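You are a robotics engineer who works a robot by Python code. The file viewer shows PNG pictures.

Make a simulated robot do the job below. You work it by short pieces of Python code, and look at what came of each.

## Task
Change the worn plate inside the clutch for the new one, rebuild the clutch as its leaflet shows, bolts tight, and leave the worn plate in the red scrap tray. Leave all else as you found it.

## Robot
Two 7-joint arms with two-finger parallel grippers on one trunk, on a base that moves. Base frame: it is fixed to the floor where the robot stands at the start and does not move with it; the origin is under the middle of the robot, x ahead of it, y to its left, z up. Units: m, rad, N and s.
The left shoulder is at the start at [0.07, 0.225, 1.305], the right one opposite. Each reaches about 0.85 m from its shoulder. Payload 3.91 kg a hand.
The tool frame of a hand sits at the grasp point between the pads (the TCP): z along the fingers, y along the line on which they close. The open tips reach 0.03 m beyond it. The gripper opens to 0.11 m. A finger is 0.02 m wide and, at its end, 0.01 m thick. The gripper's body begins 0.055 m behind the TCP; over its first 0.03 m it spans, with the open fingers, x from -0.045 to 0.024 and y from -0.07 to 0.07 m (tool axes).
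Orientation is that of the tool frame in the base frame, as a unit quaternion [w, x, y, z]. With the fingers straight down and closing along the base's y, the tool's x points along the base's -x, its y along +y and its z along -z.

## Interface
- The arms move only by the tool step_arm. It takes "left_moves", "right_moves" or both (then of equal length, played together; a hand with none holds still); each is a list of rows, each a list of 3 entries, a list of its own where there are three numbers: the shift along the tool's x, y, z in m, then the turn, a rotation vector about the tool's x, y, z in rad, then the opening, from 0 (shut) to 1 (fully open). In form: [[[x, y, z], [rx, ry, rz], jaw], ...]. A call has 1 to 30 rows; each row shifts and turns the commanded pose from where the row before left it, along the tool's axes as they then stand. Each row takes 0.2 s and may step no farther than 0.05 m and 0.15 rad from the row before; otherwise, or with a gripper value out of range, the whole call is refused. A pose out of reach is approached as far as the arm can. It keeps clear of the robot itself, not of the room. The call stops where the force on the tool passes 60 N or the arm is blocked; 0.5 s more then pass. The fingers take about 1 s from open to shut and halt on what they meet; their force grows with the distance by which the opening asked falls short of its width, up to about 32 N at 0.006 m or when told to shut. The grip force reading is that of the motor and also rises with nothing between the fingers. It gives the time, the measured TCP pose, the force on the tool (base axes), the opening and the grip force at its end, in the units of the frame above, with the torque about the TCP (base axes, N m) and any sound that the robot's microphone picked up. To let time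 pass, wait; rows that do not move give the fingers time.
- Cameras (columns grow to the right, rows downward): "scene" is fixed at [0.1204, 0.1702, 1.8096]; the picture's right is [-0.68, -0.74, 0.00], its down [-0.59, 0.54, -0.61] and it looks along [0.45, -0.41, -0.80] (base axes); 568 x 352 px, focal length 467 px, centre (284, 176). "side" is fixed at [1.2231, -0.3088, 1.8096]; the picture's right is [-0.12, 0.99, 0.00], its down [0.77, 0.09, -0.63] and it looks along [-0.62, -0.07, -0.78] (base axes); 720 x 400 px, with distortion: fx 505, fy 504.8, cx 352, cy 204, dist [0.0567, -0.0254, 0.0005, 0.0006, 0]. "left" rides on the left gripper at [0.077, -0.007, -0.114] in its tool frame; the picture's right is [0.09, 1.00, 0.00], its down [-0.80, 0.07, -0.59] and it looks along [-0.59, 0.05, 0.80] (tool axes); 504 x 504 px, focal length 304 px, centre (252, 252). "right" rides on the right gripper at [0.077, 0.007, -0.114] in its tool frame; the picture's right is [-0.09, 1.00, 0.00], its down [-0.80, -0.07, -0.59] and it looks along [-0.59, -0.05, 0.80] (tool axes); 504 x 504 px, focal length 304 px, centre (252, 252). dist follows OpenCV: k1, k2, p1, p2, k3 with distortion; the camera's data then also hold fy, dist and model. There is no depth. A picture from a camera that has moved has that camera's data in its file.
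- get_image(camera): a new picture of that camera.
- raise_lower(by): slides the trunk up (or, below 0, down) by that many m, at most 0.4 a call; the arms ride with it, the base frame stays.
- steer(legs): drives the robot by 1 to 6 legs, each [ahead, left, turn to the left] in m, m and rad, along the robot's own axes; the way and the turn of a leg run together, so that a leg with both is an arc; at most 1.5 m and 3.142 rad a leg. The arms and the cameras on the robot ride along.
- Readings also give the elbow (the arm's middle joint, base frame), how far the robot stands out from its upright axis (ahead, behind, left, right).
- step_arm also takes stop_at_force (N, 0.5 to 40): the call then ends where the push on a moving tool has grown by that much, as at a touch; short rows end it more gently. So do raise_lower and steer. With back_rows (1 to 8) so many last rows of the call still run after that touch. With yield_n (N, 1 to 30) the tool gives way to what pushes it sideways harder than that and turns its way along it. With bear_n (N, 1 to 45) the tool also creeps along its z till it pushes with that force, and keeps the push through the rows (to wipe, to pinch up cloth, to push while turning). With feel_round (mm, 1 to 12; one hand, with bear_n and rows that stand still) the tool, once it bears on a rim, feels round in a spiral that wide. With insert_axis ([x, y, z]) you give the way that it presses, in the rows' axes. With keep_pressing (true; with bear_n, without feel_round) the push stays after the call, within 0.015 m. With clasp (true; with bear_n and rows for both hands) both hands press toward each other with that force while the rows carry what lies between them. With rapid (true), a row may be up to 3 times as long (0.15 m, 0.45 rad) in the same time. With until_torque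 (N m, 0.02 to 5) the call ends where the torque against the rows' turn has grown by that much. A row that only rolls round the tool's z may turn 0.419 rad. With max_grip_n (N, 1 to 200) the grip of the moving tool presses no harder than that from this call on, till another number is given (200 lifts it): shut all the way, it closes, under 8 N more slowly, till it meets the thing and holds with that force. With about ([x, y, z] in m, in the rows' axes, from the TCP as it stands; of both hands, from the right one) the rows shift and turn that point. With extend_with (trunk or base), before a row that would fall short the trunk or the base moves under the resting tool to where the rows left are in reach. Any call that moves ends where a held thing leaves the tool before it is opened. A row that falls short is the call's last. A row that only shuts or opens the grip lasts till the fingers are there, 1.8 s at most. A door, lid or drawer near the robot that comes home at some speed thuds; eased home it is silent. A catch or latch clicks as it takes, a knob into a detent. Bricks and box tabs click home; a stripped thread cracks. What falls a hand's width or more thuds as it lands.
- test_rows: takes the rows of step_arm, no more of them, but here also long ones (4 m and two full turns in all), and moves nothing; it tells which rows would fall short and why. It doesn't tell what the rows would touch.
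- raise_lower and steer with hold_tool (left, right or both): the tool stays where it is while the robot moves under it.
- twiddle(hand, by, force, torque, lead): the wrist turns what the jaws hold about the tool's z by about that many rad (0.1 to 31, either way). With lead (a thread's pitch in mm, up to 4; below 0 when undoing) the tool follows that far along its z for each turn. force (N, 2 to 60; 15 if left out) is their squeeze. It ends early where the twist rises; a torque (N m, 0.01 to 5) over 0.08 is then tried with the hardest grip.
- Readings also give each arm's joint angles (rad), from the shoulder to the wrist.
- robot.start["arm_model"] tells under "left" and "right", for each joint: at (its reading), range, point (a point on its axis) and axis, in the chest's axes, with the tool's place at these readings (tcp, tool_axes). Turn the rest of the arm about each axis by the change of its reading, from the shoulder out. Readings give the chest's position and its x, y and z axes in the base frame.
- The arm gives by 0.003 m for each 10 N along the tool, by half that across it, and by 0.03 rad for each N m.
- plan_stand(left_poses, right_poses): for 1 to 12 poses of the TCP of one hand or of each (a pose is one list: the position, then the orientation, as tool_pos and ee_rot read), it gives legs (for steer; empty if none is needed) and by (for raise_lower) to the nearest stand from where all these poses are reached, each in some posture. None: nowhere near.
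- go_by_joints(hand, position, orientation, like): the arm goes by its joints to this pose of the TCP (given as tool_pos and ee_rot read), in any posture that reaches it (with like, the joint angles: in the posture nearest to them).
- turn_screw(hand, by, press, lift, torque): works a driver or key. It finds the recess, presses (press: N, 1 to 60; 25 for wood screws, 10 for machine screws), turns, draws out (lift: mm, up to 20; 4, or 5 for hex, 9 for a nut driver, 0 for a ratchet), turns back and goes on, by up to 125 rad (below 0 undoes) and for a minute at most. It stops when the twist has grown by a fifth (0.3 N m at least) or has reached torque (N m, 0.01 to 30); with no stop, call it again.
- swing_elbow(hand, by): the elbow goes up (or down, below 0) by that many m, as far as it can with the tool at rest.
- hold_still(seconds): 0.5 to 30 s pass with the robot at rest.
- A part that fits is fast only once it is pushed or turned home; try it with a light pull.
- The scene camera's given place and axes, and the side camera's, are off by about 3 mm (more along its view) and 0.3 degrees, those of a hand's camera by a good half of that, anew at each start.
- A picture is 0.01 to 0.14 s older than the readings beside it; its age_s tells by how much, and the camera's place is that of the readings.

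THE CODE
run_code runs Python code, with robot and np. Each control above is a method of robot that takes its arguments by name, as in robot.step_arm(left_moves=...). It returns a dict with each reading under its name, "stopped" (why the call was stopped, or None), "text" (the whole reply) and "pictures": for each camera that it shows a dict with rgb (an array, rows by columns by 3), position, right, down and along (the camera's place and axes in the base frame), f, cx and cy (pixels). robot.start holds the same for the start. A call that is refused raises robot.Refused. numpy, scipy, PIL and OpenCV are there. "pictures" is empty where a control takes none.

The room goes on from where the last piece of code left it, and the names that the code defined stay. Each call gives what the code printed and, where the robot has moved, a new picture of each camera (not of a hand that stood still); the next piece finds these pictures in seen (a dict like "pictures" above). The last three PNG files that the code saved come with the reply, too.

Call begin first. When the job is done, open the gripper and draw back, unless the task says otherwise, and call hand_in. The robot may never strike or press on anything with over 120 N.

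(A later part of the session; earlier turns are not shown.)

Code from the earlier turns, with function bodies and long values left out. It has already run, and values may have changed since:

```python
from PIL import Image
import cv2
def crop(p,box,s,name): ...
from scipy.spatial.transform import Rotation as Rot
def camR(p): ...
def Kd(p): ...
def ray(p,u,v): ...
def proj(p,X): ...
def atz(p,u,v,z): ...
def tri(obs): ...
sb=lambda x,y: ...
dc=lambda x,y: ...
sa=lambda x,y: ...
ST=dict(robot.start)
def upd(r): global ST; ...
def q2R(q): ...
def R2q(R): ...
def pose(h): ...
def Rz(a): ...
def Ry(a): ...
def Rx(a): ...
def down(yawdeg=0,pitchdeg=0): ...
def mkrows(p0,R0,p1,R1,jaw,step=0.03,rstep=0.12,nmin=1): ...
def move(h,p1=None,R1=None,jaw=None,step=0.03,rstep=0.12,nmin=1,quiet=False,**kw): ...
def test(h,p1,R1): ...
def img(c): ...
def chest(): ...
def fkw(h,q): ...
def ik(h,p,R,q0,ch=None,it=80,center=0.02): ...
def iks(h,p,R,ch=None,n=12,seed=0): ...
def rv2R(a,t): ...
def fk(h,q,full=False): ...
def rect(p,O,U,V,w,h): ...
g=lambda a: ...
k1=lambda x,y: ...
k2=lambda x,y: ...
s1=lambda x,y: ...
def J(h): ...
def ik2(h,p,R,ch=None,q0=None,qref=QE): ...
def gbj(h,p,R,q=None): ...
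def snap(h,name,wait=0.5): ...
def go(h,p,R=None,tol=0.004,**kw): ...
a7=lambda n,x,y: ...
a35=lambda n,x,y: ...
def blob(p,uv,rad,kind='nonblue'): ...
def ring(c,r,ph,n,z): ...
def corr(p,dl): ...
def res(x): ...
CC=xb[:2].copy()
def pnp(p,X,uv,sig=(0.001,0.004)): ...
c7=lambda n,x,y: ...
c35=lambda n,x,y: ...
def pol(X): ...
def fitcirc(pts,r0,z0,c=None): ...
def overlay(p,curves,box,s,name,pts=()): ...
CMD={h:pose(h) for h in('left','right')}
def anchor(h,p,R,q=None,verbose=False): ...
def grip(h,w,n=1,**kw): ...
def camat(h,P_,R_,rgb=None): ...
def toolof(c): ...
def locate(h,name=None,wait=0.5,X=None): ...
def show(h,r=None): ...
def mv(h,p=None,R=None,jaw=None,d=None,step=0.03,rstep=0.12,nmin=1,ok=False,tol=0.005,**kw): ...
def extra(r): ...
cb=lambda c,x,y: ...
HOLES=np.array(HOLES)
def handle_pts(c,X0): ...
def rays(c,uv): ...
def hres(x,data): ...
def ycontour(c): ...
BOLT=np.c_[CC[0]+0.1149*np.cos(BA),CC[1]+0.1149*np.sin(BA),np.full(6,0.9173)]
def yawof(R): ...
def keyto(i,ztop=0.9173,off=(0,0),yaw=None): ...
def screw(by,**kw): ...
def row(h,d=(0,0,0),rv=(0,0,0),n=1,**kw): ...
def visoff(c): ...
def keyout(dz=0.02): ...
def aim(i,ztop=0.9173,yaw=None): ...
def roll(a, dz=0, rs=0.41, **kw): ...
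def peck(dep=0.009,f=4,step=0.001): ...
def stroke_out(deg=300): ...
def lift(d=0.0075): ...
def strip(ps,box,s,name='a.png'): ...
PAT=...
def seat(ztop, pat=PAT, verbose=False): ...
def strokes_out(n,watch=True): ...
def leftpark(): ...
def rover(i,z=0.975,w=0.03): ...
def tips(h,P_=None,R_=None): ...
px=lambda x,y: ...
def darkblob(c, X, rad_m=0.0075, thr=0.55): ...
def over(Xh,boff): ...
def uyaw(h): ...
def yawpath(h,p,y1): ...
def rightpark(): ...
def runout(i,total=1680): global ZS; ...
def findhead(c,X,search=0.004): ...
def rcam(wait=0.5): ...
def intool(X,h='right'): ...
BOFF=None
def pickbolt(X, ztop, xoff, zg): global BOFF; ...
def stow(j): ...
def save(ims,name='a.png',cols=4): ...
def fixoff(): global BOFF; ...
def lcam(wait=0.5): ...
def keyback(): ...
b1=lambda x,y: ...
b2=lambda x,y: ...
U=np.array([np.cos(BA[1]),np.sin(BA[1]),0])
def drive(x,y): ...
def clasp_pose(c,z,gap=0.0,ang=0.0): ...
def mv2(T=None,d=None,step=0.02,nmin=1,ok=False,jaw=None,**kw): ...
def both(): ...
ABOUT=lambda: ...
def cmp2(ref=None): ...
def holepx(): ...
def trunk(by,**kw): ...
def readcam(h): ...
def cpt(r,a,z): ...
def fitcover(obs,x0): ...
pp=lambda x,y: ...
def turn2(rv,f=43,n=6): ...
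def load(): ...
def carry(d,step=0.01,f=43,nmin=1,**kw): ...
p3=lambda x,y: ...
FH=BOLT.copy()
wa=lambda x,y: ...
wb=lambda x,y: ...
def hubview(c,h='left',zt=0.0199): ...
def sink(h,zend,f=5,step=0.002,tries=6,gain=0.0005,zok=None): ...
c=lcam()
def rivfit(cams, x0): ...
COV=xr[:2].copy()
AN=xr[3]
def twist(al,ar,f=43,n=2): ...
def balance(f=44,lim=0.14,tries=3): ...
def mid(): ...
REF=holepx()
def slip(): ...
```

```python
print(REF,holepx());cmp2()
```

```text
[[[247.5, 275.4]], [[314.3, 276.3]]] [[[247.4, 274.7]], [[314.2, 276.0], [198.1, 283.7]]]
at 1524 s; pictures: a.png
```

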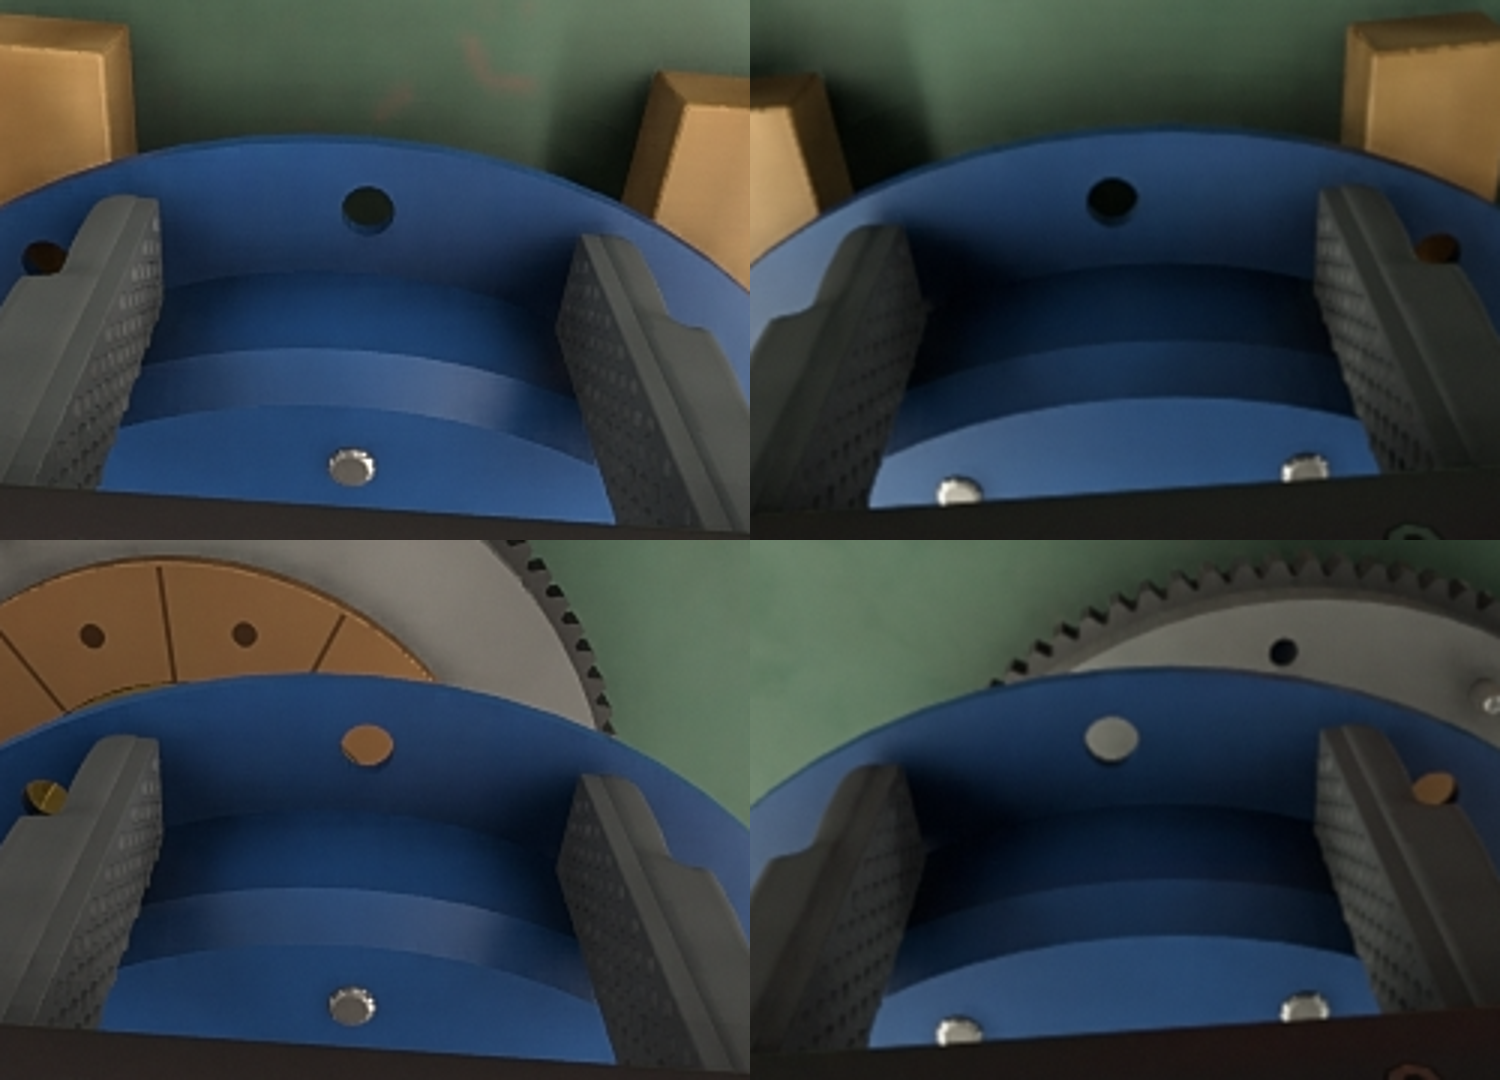

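```python
carry(np.r_[CC,1.042]-mid(),step=0.007,f=44);balance()
DOW=ring(CC,0.115,np.radians(114.45),3,0.9156)
def measure(show_img=True):
    upd(robot.hold_still(seconds=0.5))
    cams=[];ims=[]
    for h,i,j in(('left',1,0),('right',4,1)):
        c=readcam(h);X,dia=darkblob(c,FH[i],0.007,0.5)
        if X is not None and 0.006<dia<0.0105:
            c,d=pnp(c,[FH[i]],[proj(c,X)],sig=(0.0006,0.002));print(h,'flywheel hole seen off by',(X-FH[i])[:2]*1e3,'dia',round(dia,4))
        cams.append(c)
    a,b=cams
    obs=[(a,cpt(.115,84.45,.9093),pp(368,209)),(a,cpt(.0846,84.49,.9441),pp(352,466)),(a,cpt(.115,114.45,.9093),pp(44,259)),
     (b,cpt(.115,264.45,.9093),pp(362,201)),(b,cpt(.115,234.45,.9093),pp(687,250)),(b,cpt(.0846,284.49,.9441),pp(210,494)),(b,cpt(.0846,244.49,.9441),pp(555,469))]
    m=mid();x,e=fitcover(obs,[m[0],m[1],m[2]-0.037,0,0,0])
    print('cover off mm',(x[:2]-CC)*1e3,'bottom z %.4f'%x[2],'rot deg',np.degrees(x[3:]),'res',np.abs(e).max())
    Rc=Rot.from_rotvec(x[3:])
    for c in cams:
        cur=[ring(FH[i],0.004,0,12,0.9055) for i in(1,4)]+[ring(d,0.002,0,8,0.9156) for d in DOW[:2]]
        ims.append(overlay(c,cur,(110,100,390,290),3,None,[x[:3]+Rc.apply(o[1]) for o in obs if o[0] is c]))
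    Image.fromarray(np.hstack(ims)).save('a.png');return x
x=measure()
```

```text
t 1526.1 mid [ 0.6127 -0.4525  1.0433] sep 0.2103 dz 0.0011 ang 85.36 FL [5.3, 45.4, -14.5] FR [-4.0, -45.4, -13.9] sum [  1.3   0.  -28.4] TL [0.49, -0.05, 0.17] TR [-0.35, -0.01, -0.04] w 0.0709 0.0699 toe -0.007 -0.017 
t 1527.0 mid [ 0.6144 -0.4539  1.0427] sep 0.2100 dz 0.0021 ang 85.11 FL [4.0, 43.1, -14.1] FR [-4.2, -43.6, -14.0] sum [ -0.2  -0.5 -28.1] TL [0.51, -0.11, 0.07] TR [-0.37, 0.09, 0.02] w 0.0709 0.0699 toe -0.01 -0.018 
left flywheel hole seen off by [ 0.2055 -2.1371] dia 0.0078
right flywheel hole seen off by [-0.1238 -0.126 ] dia 0.0075
cover off mm [ 0.6897 -0.3143] bottom z 1.0061 rot deg [0.3012 0.609  0.9247] res 0.8
at 1528 s; pictures: scene, right, left, side, a.png
```

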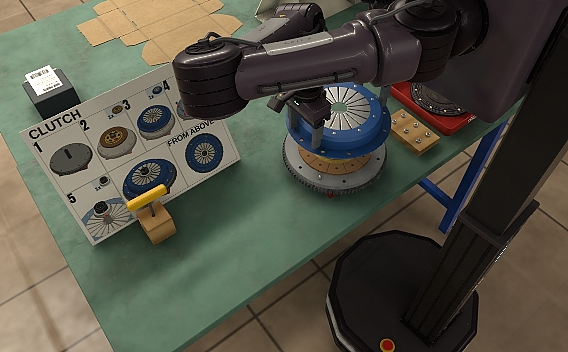

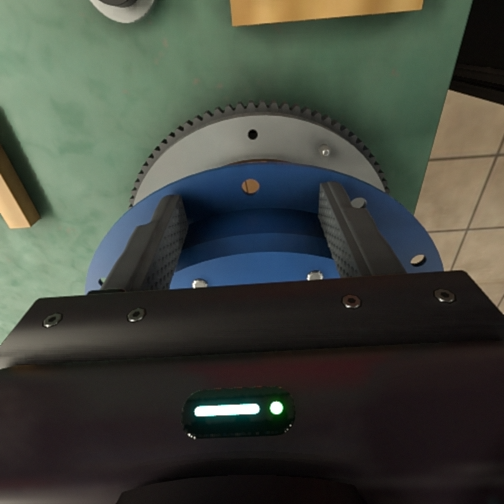

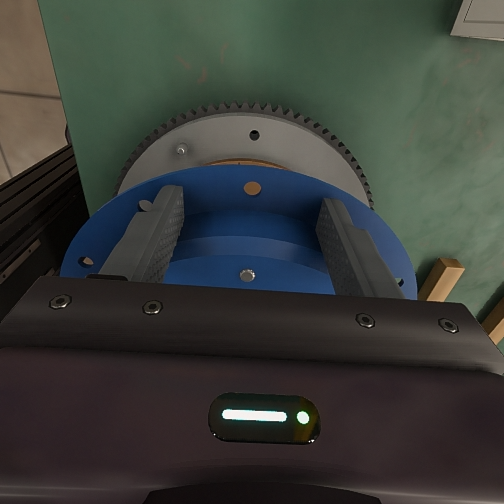

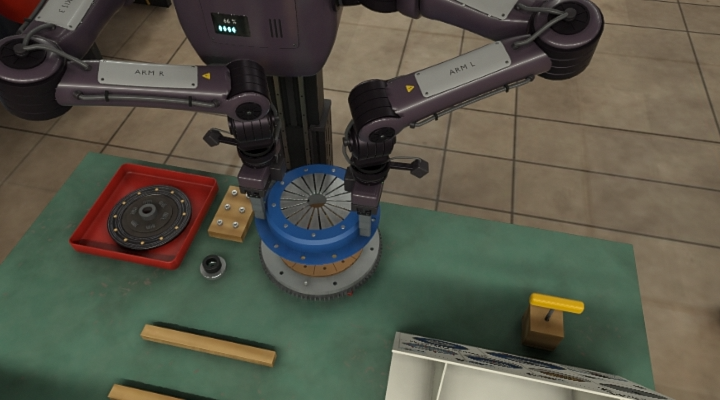

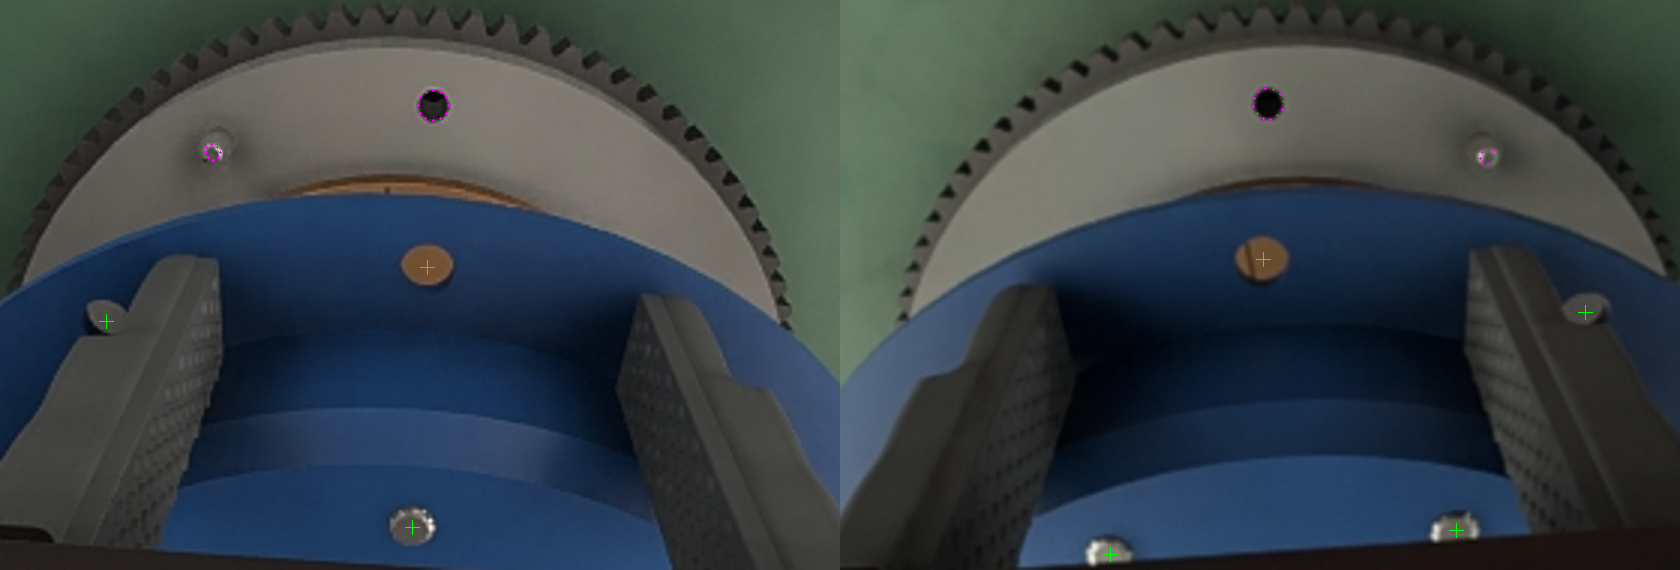

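```python
def fix(x,g=1.0,dz=0):
    for h in CMD: CMD[h]=(pose(h)[0],CMD[h][1])
    R=Rot.from_rotvec(-g*x[3:]).as_matrix();m=x[:3];d=np.r_[g*(CC-x[:2]),dz]
    T={h:(m+d+R@(CMD[h][0]-m),R@CMD[h][1]) for h in CMD}
    mv2(T,nmin=3,step=0.004,bear_n=44,clasp=True);both()
fix(x)
for k in range(3):
    carry([0,0,-0.021],step=0.004,f=44)
    if load()<23: break
balance();x=measure()
```

```text
t 1528.5 mid [ 0.6126 -0.4519  1.0431] sep 0.2092 dz 0.0001 ang 83.96 FL [3.7, 42.4, -14.0] FR [-4.2, -43.4, -12.4] sum [ -0.5  -1.  -26.4] TL [0.62, -0.22, 0.03] TR [-0.37, 0.15, -0.13] w 0.0709 0.0699 toe -0.006 -0.023 
t 1530.1 mid [ 0.6128 -0.4524  1.0217] sep 0.2101 dz 0.0001 ang 84.13 FL [4.1, 42.3, -15.0] FR [-5.1, -43.3, -12.7] sum [ -1.   -1.  -27.7] TL [0.53, -0.16, 0.1] TR [-0.36, 0.15, 0.0] w 0.071 0.0699 toe -0.006 -0.021 
t 1531.7 mid [ 0.6132 -0.4523  1.001 ] sep 0.2082 dz 0.0010 ang 84.51 FL [5.3, 42.2, -15.4] FR [-5.4, -43.1, -14.6] sum [ -0.1  -0.9 -30. ] TL [0.53, -0.12, 0.14] TR [-0.39, 0.11, -0.05] w 0.071 0.0699 toe -0.006 -0.024 
t 1533.3 mid [ 0.6131 -0.452   0.9793] sep 0.2104 dz 0.0012 ang 84.52 FL [5.3, 44.1, -14.6] FR [-5.3, -43.4, -12.8] sum [  0.    0.7 -27.4] TL [0.53, -0.16, 0.1] TR [-0.34, 0.14, 0.16] w 0.071 0.0699 toe -0.009 -0.024 
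t 1534.2 mid [ 0.6123 -0.4523  0.9791] sep 0.2088 dz 0.0010 ang 84.34 FL [4.7, 43.4, -13.8] FR [-5.5, -43.1, -13.0] sum [ -0.8   0.3 -26.8] TL [0.45, 0.0, 0.1] TR [-0.35, 0.0, -0.04] w 0.071 0.0699 toe -0.009 -0.019 
left flywheel hole seen off by [-0.6745  0.1894] dia 0.006
cover off mm [0.161  0.1004] bottom z 0.9438 rot deg [ 0.1982 -0.5467  0.1707] res 1.4
at 1535 s; pictures: scene, right, left, side, a.png
```

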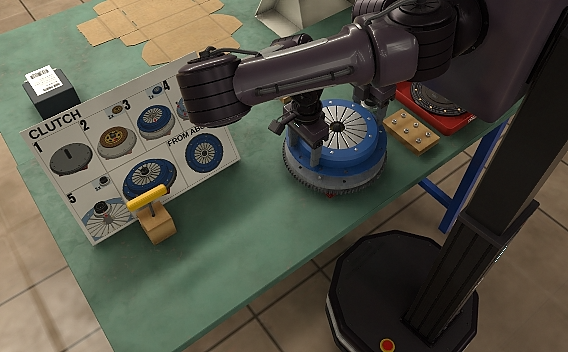

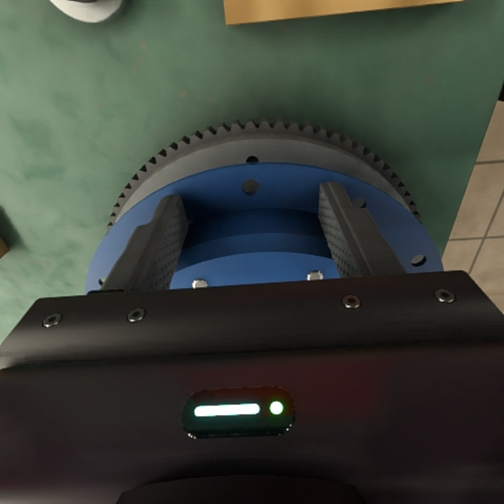

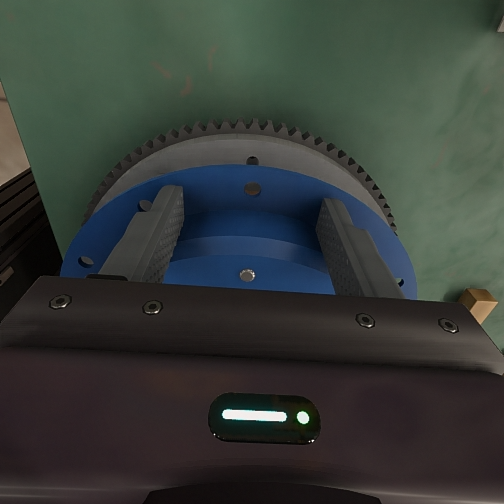

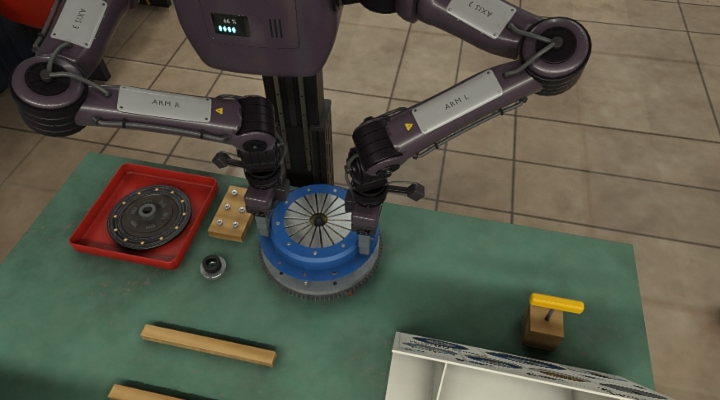

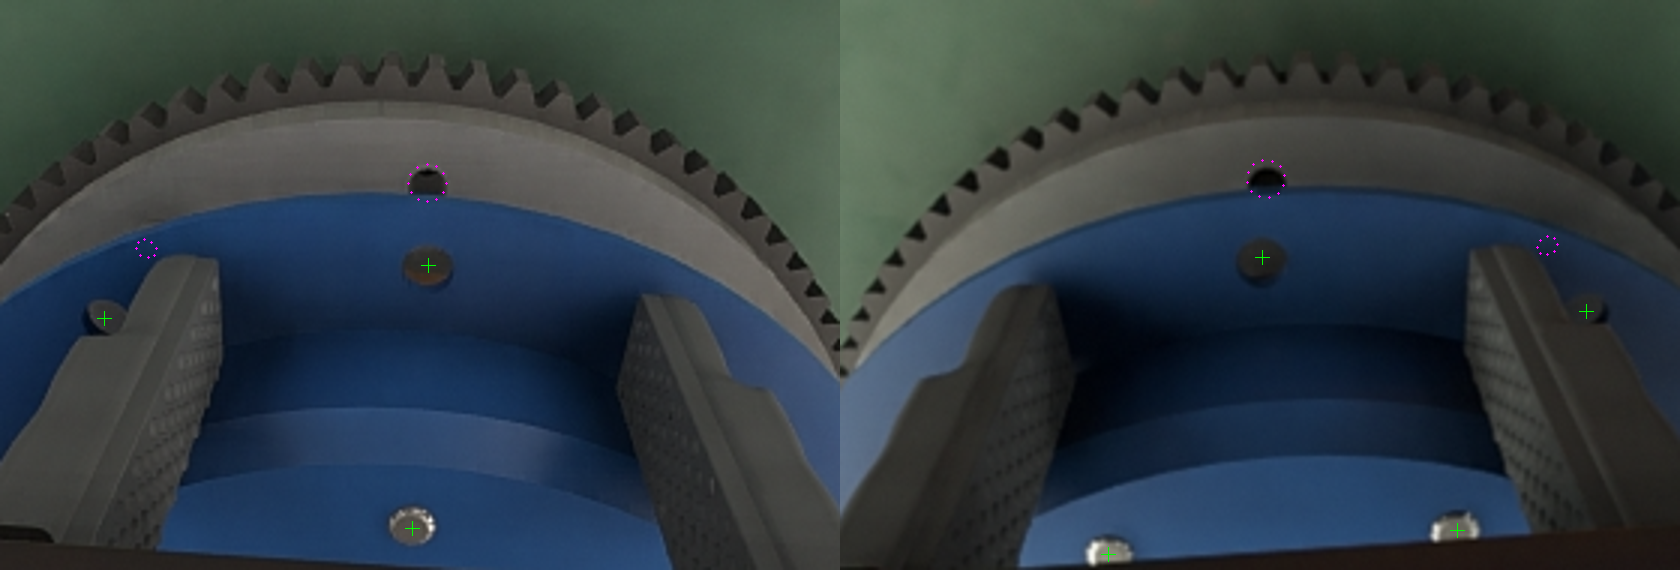

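```python
carry([0,0,-0.022],step=0.003,f=44)
for k in range(18):
    carry([0,0,-0.0018],nmin=2,f=44)
    if load()<2: break
cmp2()
```

```text
t 1536.8 mid [ 0.6119 -0.4525  0.9576] sep 0.2097 dz -0.0003 ang 84.64 FL [4.5, 43.3, -14.4] FR [-5.2, -43.7, -14.3] sum [ -0.7  -0.4 -28.7] TL [0.45, -0.02, 0.2] TR [-0.39, 0.03, 0.03] w 0.071 0.0699 toe -0.008 -0.019 
t 1537.7 mid [ 0.6133 -0.4535  0.9558] sep 0.2086 dz 0.0009 ang 84.61 FL [5.0, 43.3, -14.8] FR [-4.5, -45.0, -13.6] sum [  0.5  -1.7 -28.4] TL [0.46, 0.01, 0.17] TR [-0.37, -0.01, 0.07] w 0.071 0.0699 toe -0.009 -0.022 
t 1538.4 mid [ 0.6131 -0.4529  0.9535] sep 0.2103 dz 0.0011 ang 84.32 FL [3.6, 42.0, -14.7] FR [-4.9, -42.8, -14.4] sum [ -1.3  -0.8 -29.1] TL [0.44, -0.01, 0.11] TR [-0.32, -0.01, -0.04] w 0.071 0.0699 toe -0.009 -0.021 
t 1539.2 mid [ 0.612  -0.4516  0.9522] sep 0.2117 dz 0.0020 ang 84.69 FL [4.1, 45.1, -14.2] FR [-3.8, -44.7, -14.0] sum [  0.3   0.4 -28.2] TL [0.5, -0.04, 0.08] TR [-0.37, 0.0, -0.02] w 0.071 0.0699 toe -0.012 -0.024 
t 1540.1 mid [ 0.6126 -0.4519  0.9495] sep 0.2097 dz 0.0003 ang 84.64 FL [3.9, 44.0, -14.3] FR [-4.3, -43.4, -13.1] sum [ -0.4   0.6 -27.4] TL [0.38, -0.13, 0.05] TR [-0.35, 0.19, -0.07] w 0.071 0.0699 toe -0.009 -0.024 
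t 1540.8 mid [ 0.6132 -0.452   0.9486] sep 0.2081 dz 0.0017 ang 84.76 FL [5.0, 43.3, -14.4] FR [-5.3, -43.5, -13.6] sum [ -0.3  -0.2 -28. ] TL [0.52, 0.21, 0.11] TR [-0.39, -0.2, -0.13] w 0.071 0.0699 toe -0.012 -0.02 
t 1541.6 mid [ 0.6128 -0.4531  0.9469] sep 0.2105 dz -0.0001 ang 84.68 FL [4.6, 41.9, -13.9] FR [-4.3, -42.6, -14.3] sum [  0.3  -0.7 -28.2] TL [0.42, -0.07, 0.13] TR [-0.38, 0.05, -0.02] w 0.071 0.0699 toe -0.009 -0.02 
t 1542.3 mid [ 0.613  -0.4527  0.945 ] sep 0.2082 dz 0.0011 ang 84.35 FL [5.0, 43.0, -13.5] FR [-3.7, -42.6, -12.3] sum [  1.3   0.4 -25.8] TL [0.47, 0.16, 0.15] TR [-0.37, 0.07, 0.0] w 0.071 0.0699 toe -0.01 -0.02 
t 1543.0 mid [ 0.612  -0.4522  0.9444] sep 0.2107 dz 0.0008 ang 84.52 FL [5.2, 43.6, -12.3] FR [-4.4, -43.9, -11.3] sum [  0.8  -0.3 -23.6] TL [0.45, 0.31, 0.04] TR [-0.29, 0.39, -0.01] w 0.071 0.0699 toe -0.01 -0.021 
t 1543.5 mid [ 0.6122 -0.4522  0.9439] sep 0.2107 dz 0.0008 ang 84.55 FL [5.2, 44.5, -7.9] FR [-2.9, -44.8, -5.4] sum [  2.3  -0.3 -13.3] TL [0.34, 0.44, 0.09] TR [-0.25, 0.59, -0.01] w 0.071 0.07 toe -0.007 -0.022 
t 1544.2 mid [ 0.6131 -0.4526  0.9436] sep 0.2098 dz 0.0002 ang 84.04 FL [6.7, 43.9, -4.8] FR [-4.6, -45.6, 1.2] sum [ 2.1 -1.7 -3.6] TL [0.41, 0.5, 0.04] TR [-0.2, 0.45, -0.05] w 0.071 0.07 toe -0.007 -0.019 
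t 1544.8 mid [ 0.6131 -0.4526  0.9436] sep 0.2098 dz 0.0002 ang 84.04 FL [6.0, 44.5, 2.7] FR [-2.3, -44.3, 2.9] sum [3.7 0.2 5.6] TL [0.42, 0.51, 0.12] TR [-0.15, 0.42, 0.01] w 0.071 0.07 toe -0.007 -0.012
at 1545 s; pictures: scene, right, left, side, a.png
```

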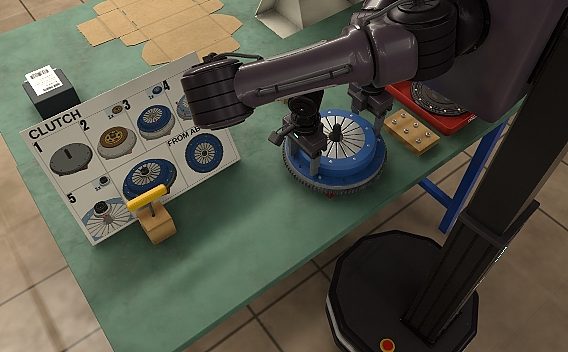

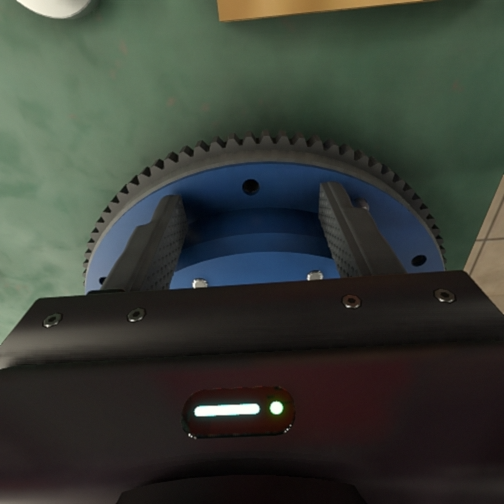

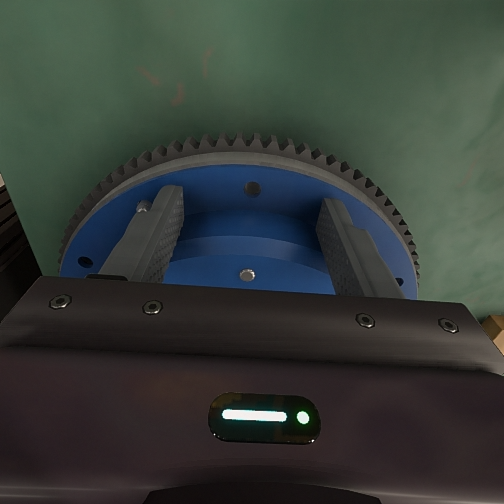

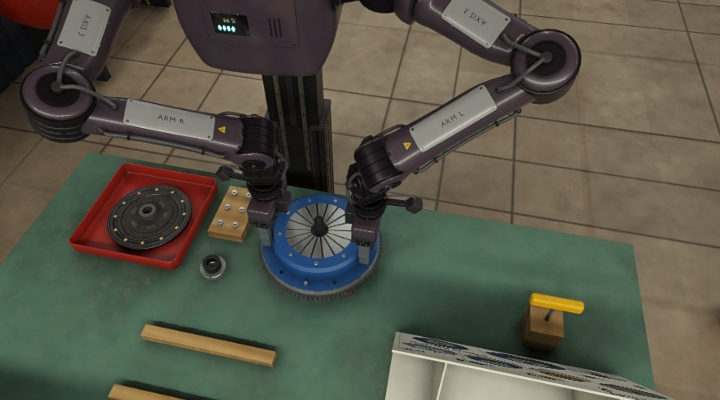

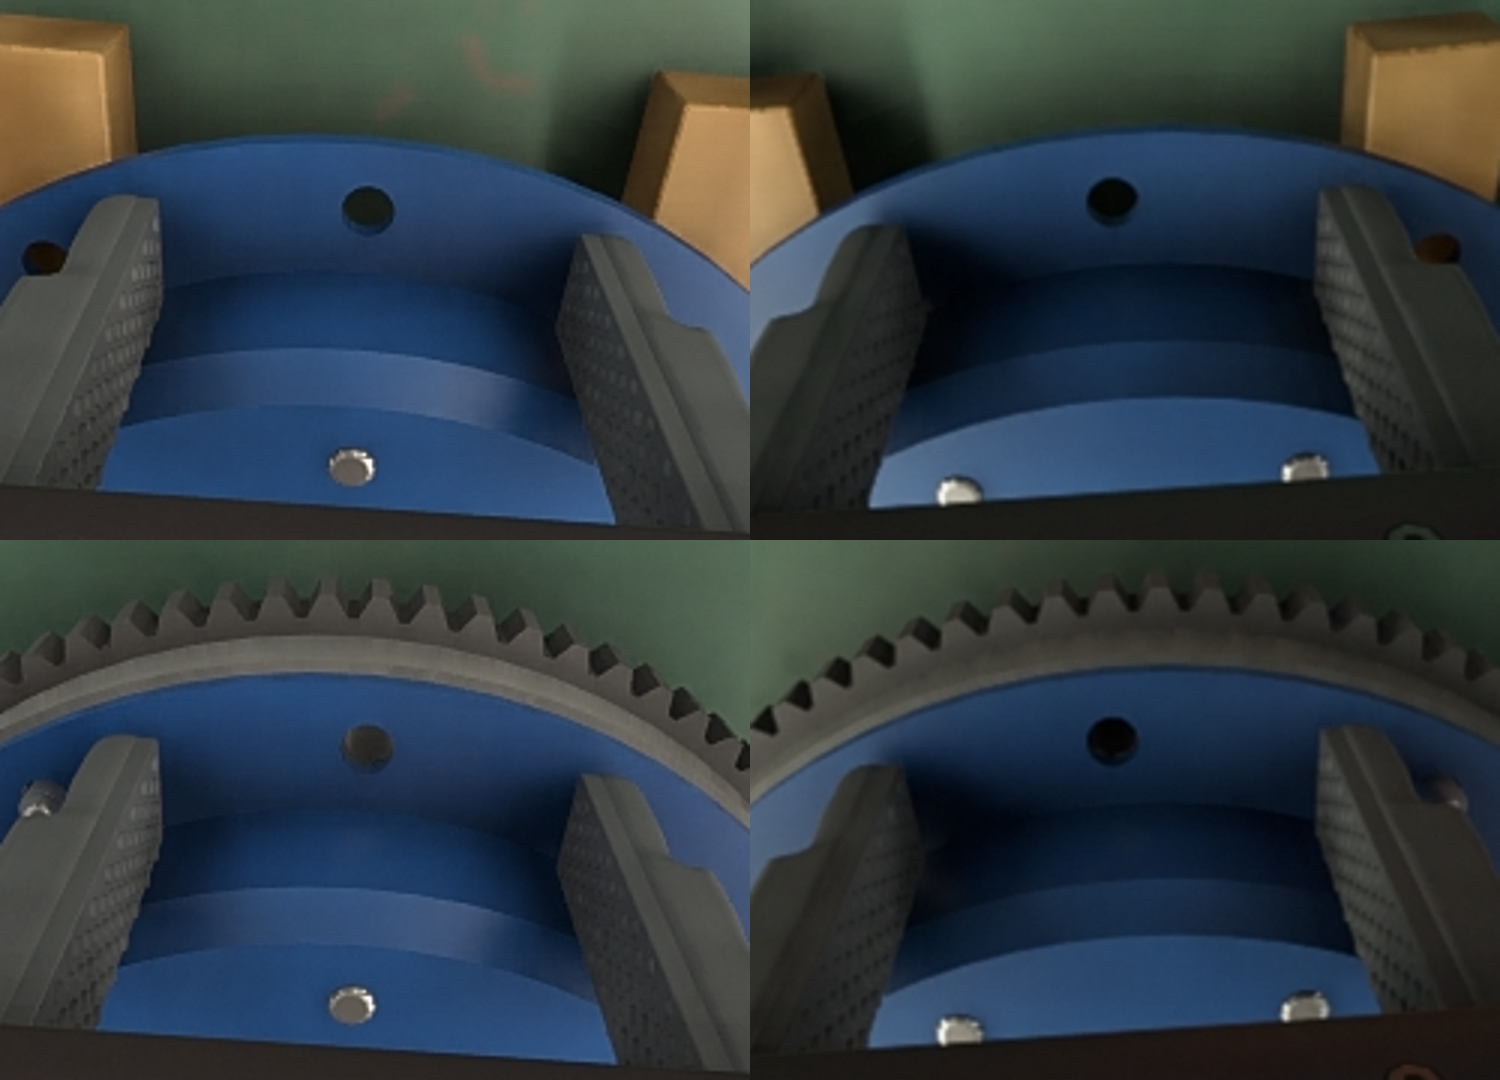

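```python
carry([0,0,0],nmin=6,f=15);carry([0,0,0],nmin=6,f=3)
for h in CMD: CMD[h]=pose(h)
mv2({h:(CMD[h][0]+s*0.008*U+[0,0,0.001],CMD[h][1]) for h,s in(('left',1),('right',-1))},step=0.002,ok=True);both()
for h in CMD: CMD[h]=pose(h)
mv2(d=[0,0,0.10],ok=True);both()
for h in CMD: CMD[h]=pose(h)
mv('right',[0.68,-0.72,1.10],down(84.45),tol=0.01);mv('left',[0.68,-0.28,1.10],down(-95.55),tol=0.01)
drive(0.172,-0.447);r=trunk(1.395-ST['chest position'][2])
for h in CMD: CMD[h]=pose(h)
anchor('left',[0.58,-0.10,1.12],down(-96));anchor('right',[0.58,-0.62,1.10],down(90));grip('right',0.11)
mv('right',[0.61,-0.48,1.10],down(90));V1=rcam()
mv('right',[0.60,-0.57,1.05],Rx(np.radians(25))@down(90));V2=rcam()
xr=rivfit([V1,V2],[*CC,0.9441,0])
crop(V1,(70,0,430,300),3,'a.png');crop(V2,(70,0,430,300),3,'b.png')
```

```text
t 1546.2 mid [ 0.613  -0.4525  0.9436] sep 0.2105 dz 0.0000 ang 83.95 FL [1.7, 13.6, -2.5] FR [-0.1, -16.3, -4.4] sum [ 1.6 -2.7 -6.9] TL [0.46, 0.24, 0.21] TR [-0.41, 0.14, 0.07] w 0.0706 0.0701 toe 0.01 0.002 
t 1547.7 mid [ 0.6123 -0.4527  0.9464] sep 0.2103 dz -0.0010 ang 83.86 FL [0.4, 2.1, -1.9] FR [0.1, -3.1, -0.9] sum [ 0.5 -1.  -2.8] TL [0.11, 0.03, 0.14] TR [-0.07, 0.09, -0.11] w 0.0703 0.0696 toe 0.03 0.02 
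t 1549.7 mid [ 0.6142 -0.4534  0.9462] sep 0.2233 dz -0.0007 ang 83.83 FL [-0.8, -0.3, -0.4] FR [-0.2, -0.3, -0.6] sum [-1.  -0.6 -1. ] TL [0.0, 0.0, -0.02] TR [-0.05, -0.01, 0.01] w 0.0703 0.0695 toe 0.035 0.027 
t 1551.2 mid [ 0.6132 -0.4547  1.0469] sep 0.2238 dz -0.0006 ang 83.95 FL [0.6, -0.8, 0.1] FR [-0.4, 0.5, -1.0] sum [ 0.2 -0.3 -0.9] TL [0.02, 0.02, -0.01] TR [0.01, 0.03, -0.02] w 0.0703 0.0695 toe 0.033 0.026 
None [0.1685, -0.4439, -0.002] [0.17, -0.445, 1.3994]
n 18 [ 0.6118 -0.4531  0.9447  0.0043] deg 0.25 rms 0.25
at 1567 s; pictures: scene, right, left, side, a.png, b.png
```

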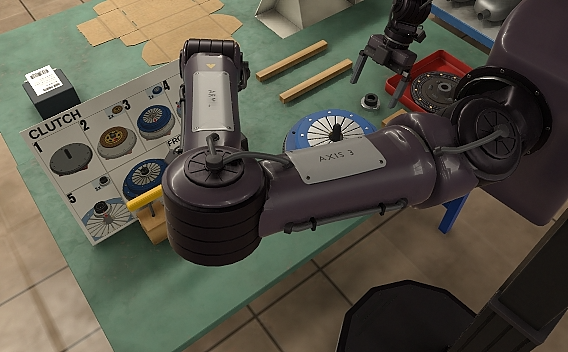

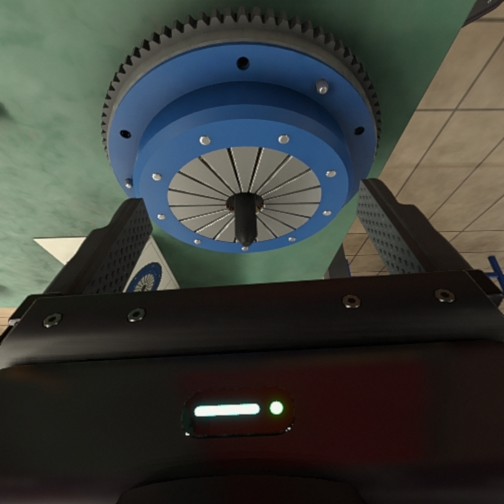

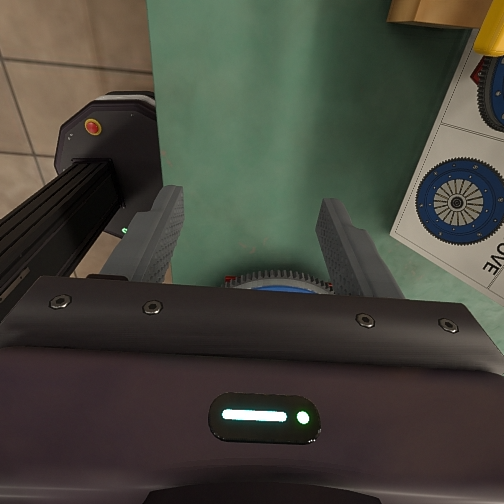

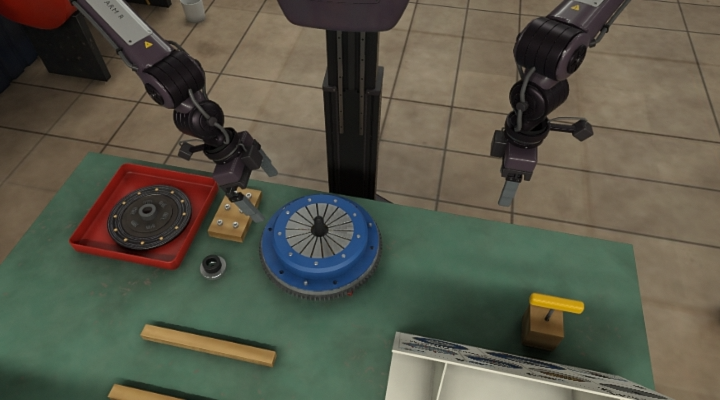

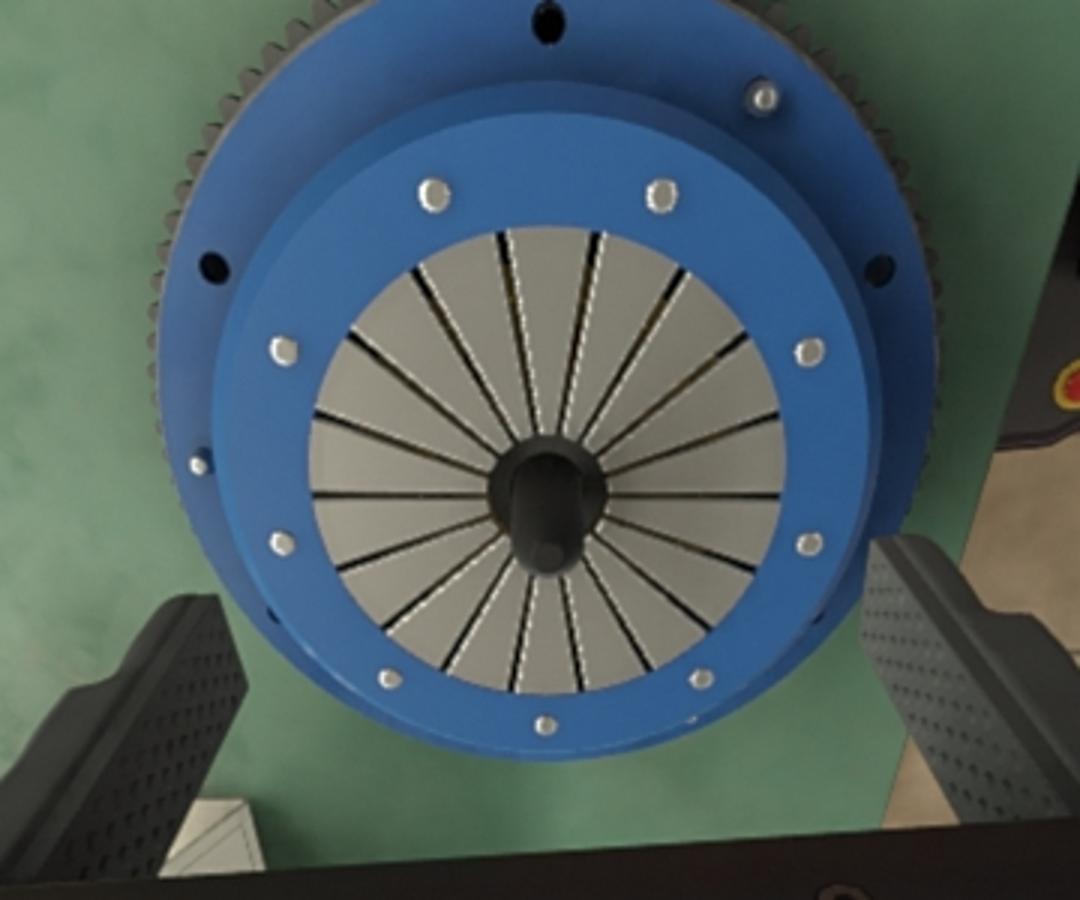

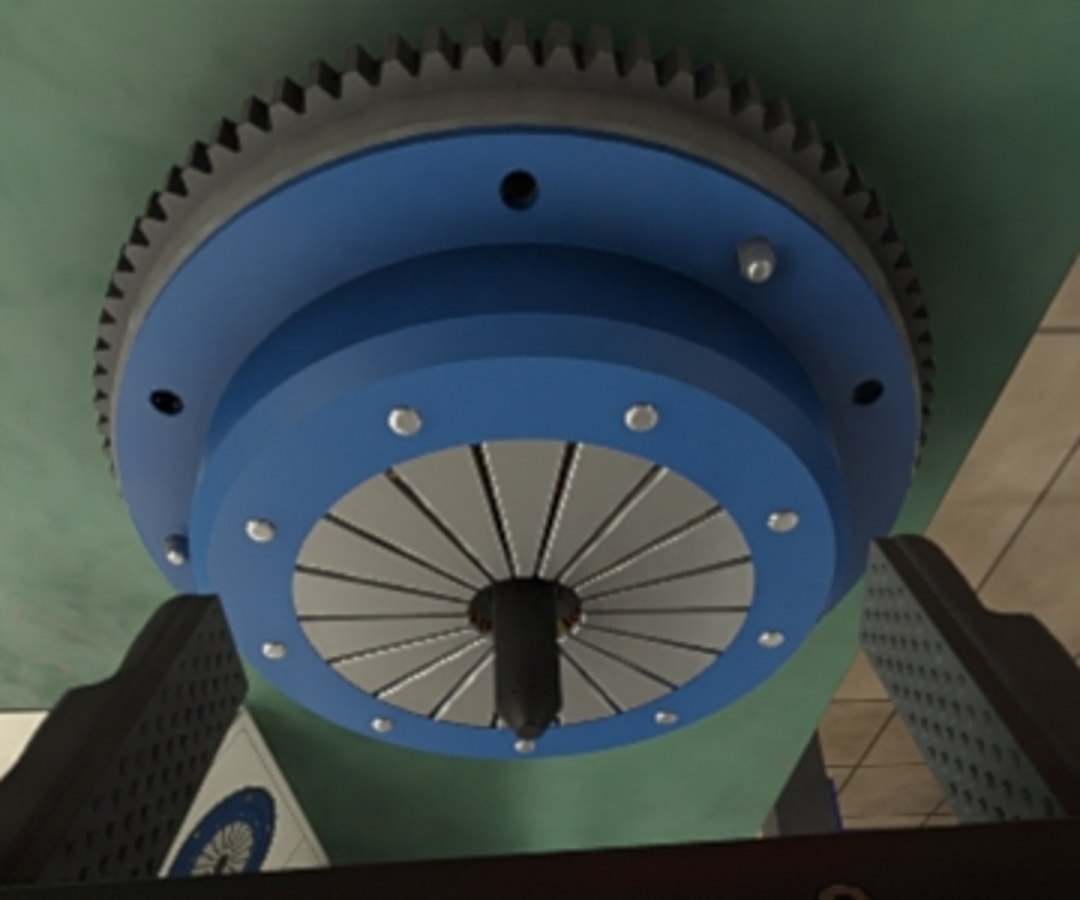

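```python
def findhole(c,X,search=0.0035):
    s=0.0001;R=0.012;n=241;O=np.array(X,float)+[-R,-R,0]
    w=rect(c,O,np.array([2*R,0,0]),np.array([0,2*R,0]),n,n).astype('f4');w=w[...,2]-0.6*w[...,0]
    yy,xx=np.mgrid[-120:121,-120:121];rr=np.hypot(xx,yy)*s;bg=np.median(w[(rr>0.0065)&(rr<0.009)])
    w=np.clip(w/bg,0.6,0.9)
    yy,xx=np.mgrid[-62:63,-62:63];r=np.hypot(xx,yy)*s
    k=((r>0.0047)&(r<0.0059)).astype('f4');k/=k.sum();d=((r<0.0045)&(r>0.0033)).astype('f4');d/=d.sum()
    sc=cv2.filter2D(w.astype('f4'),-1,k-d);m=int(search/s);sub=sc[120-m:121+m,120-m:121+m]
    iy,ix=np.unravel_index(sub.argmax(),sub.shape)
    return np.array(X,float)+[(ix-m)*s,(iy-m)*s,0],float(sub.max())
def fetch(j):
    p=CMD['right'][0]
    if p[2]<1.045: mv('right',[p[0],p[1],1.05])
    yawpath('right',[*HOLES[j,:2],1.05],84.45)
    anchor('right',[*HOLES[j,:2],0.98],down(84.45));mv('right',[*HOLES[j,:2],0.94])
    ims=pickbolt(HOLES[j],0.8813,0.0,0.9038);fixoff();return ims
RY2={0:204.45,1:264.45,2:324.45,3:24.45,4:84.45,5:144.45}
def hover(i):
    p=CMD['right'][0];mv('right',[p[0],p[1],1.05]);yawpath('right',[*BOLT[i,:2],1.05],RY2[i])
    anchor('right',[*BOLT[i,:2],1.02],down(RY2[i]));mv('right',[*BOLT[i,:2],0.98],step=0.01)
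    c=rcam();X,sc=findhole(c,[*BOLT[i,:2],0.9093]);print('hole',i,(X[:2]-BOLT[i,:2])*1e3,round(sc,2))
    ims=[overlay(c,[ring(X,0.0046,0,16,0.9093)],(215,155,285,220),6,None)]
    p=over(X,BOFF);mv('right',[*p[:2],0.958],step=0.005)
    c=rcam();ims.append(overlay(c,[ring(X,0.0046,0,16,0.9093)],(215,175,285,240),6,None))
    return ims
mv('right',[0.56,-0.65,1.05],down(84.45))
ims=fetch(0);ims+=hover(4);save(ims)
```

```text
hover: head [2.01   0.0056] 0.94
low: head [-0.8861 -0.5134 22.5   ] 0.53
right t 1580.5 [ 0.5743 -0.6943  0.9056] z [0.    0.003] yaw 84.5 F [-0.1, -0.3, 1.1] T [-0.01, -0.01, -0.05] w 0.0118 g 12.4 stop 
held: head [-0.7769 -0.6101 22.5   ] 0.37 0.0118
hole 4 [0.4 1.3] 0.23
at 1593 s; pictures: scene, right, side, a.png
```

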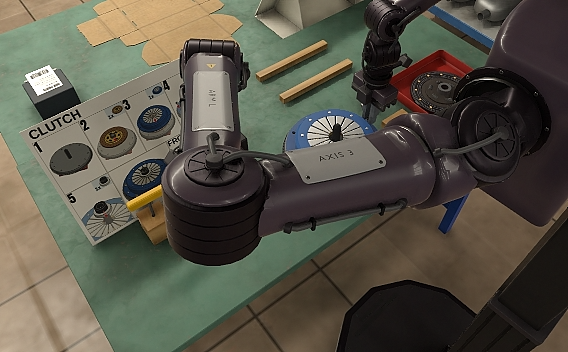

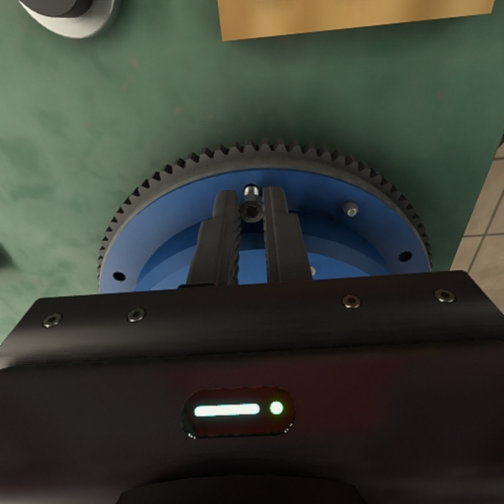

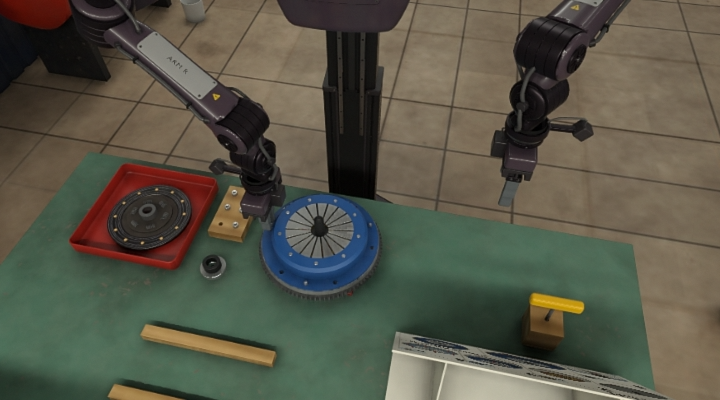

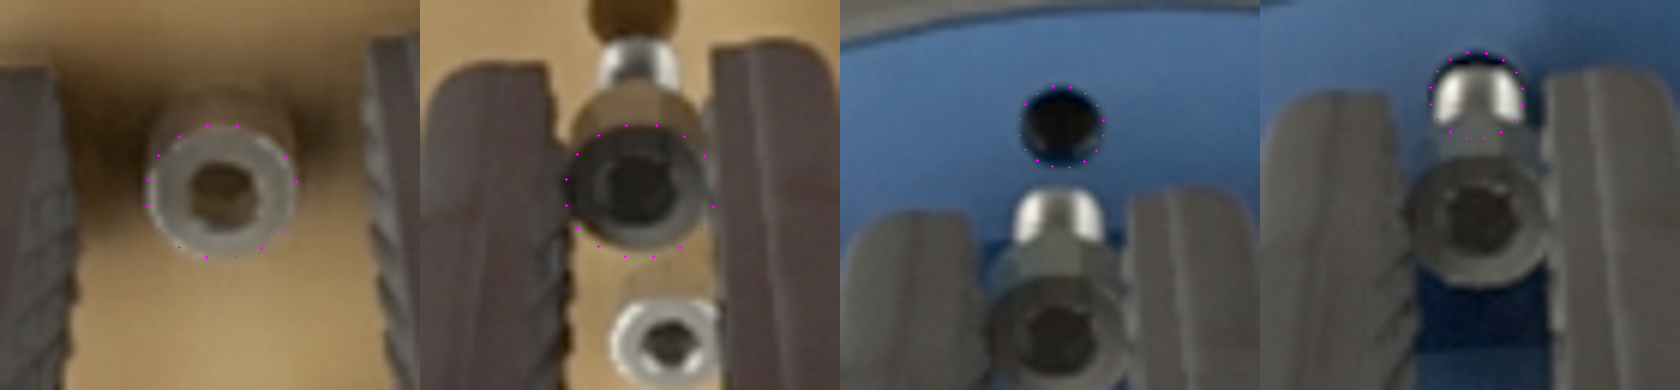

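```python
def fixoff():
    global BOFF
    BOFF=np.array([BOFF[0],-0.0009,BOFF[2]])
def insert():
    c0=CMD['right'][0][:2].copy()
    for k,o in enumerate(PAT[:7]):
        if k:
            mv('right',[*CMD['right'][0][:2],0.957],step=0.003);mv('right',[c0[0]+o[0],c0[1]+o[1],0.957])
        r=mv('right',[*CMD['right'][0][:2],0.9405],step=0.001,stop_at_force=3,ok=True);show('right')
        if pose('right')[0][2]<0.9475: return True
    return False
mv('right',d=CMD['right'][1]@[-0.0006,0,0],nmin=2)
ok=insert();print(ok)
c=rcam();save([overlay(c,[],(215,175,285,240),6,None)])
```

```text
right t 1596.9 [ 0.6    -0.5656  0.9477] z [-0.003  0.   ] yaw 84.5 F [-1.4, -0.3, -0.7] T [-0.03, 0.04, -0.03] w 0.0118 g 12.9 stop stopped in row 12 (right hand): the force on the tool changed by as mu
right t 1600.0 [ 0.6033 -0.566   0.9523] z [-0.001  0.001] yaw 84.5 F [-1.4, 0.2, 0.7] T [0.0, 0.02, 0.01] w 0.0118 g 13.2 stop stopped in row 5 (right hand): the force on the tool changed by as muc
right t 1604.8 [ 0.6015 -0.5657  0.9478] z [ 0.004 -0.002] yaw 84.5 F [1.3, 1.3, -1.7] T [0.07, -0.01, -0.01] w 0.0109 g 14.7 stop stopped in row 13 (right hand): the force on the tool changed by as mu
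right t 1606.4 [ 0.6006 -0.5637  0.9575] z [-0.002 -0.004] yaw 84.6 F [0.4, 0.0, -0.3] T [-0.02, -0.02, 0.01] w 0.0 g 4.8 stop stopped in row 4 (right hand): the held thing left the tool; the comma
right q [1.438, 0.513, -1.981, 1.684, -1.11, -0.171, 1.25] elbow [0.5024, -0.8045, 1.3516]
Traceback (most recent call last):
  File "code101", line 14, in <module>
    ok=insert();print(ok)
  File "code101", line 9, in insert
    mv('right',[*CMD['right'][0][:2],0.957],step=0.003);mv('right',[c0[0]+o[0],c0[1]+o[1],0.957])
    ~~^^^^^^^^^^^^^^^^^^^^^^^^^^^^^^^^^^^^^^^^^^^^^^^^^
  File "code29", line 19, in mv
    if not ok: show(h);J(h);raise RuntimeError('short %.4f %.3f %s'%(e,a,r['stopped']))
                            ^^^^^^^^^^^^^^^^^^^^^^^^^^^^^^^^^^^^^^^^^^^^^^^^^^^^^^^^^^^
RuntimeError: short 0.0017 0.006 stopped in row 4 (right hand): the held thing left the tool; the commanded pose is now the measured one
at 1606 s; pictures: scene, right, side
```

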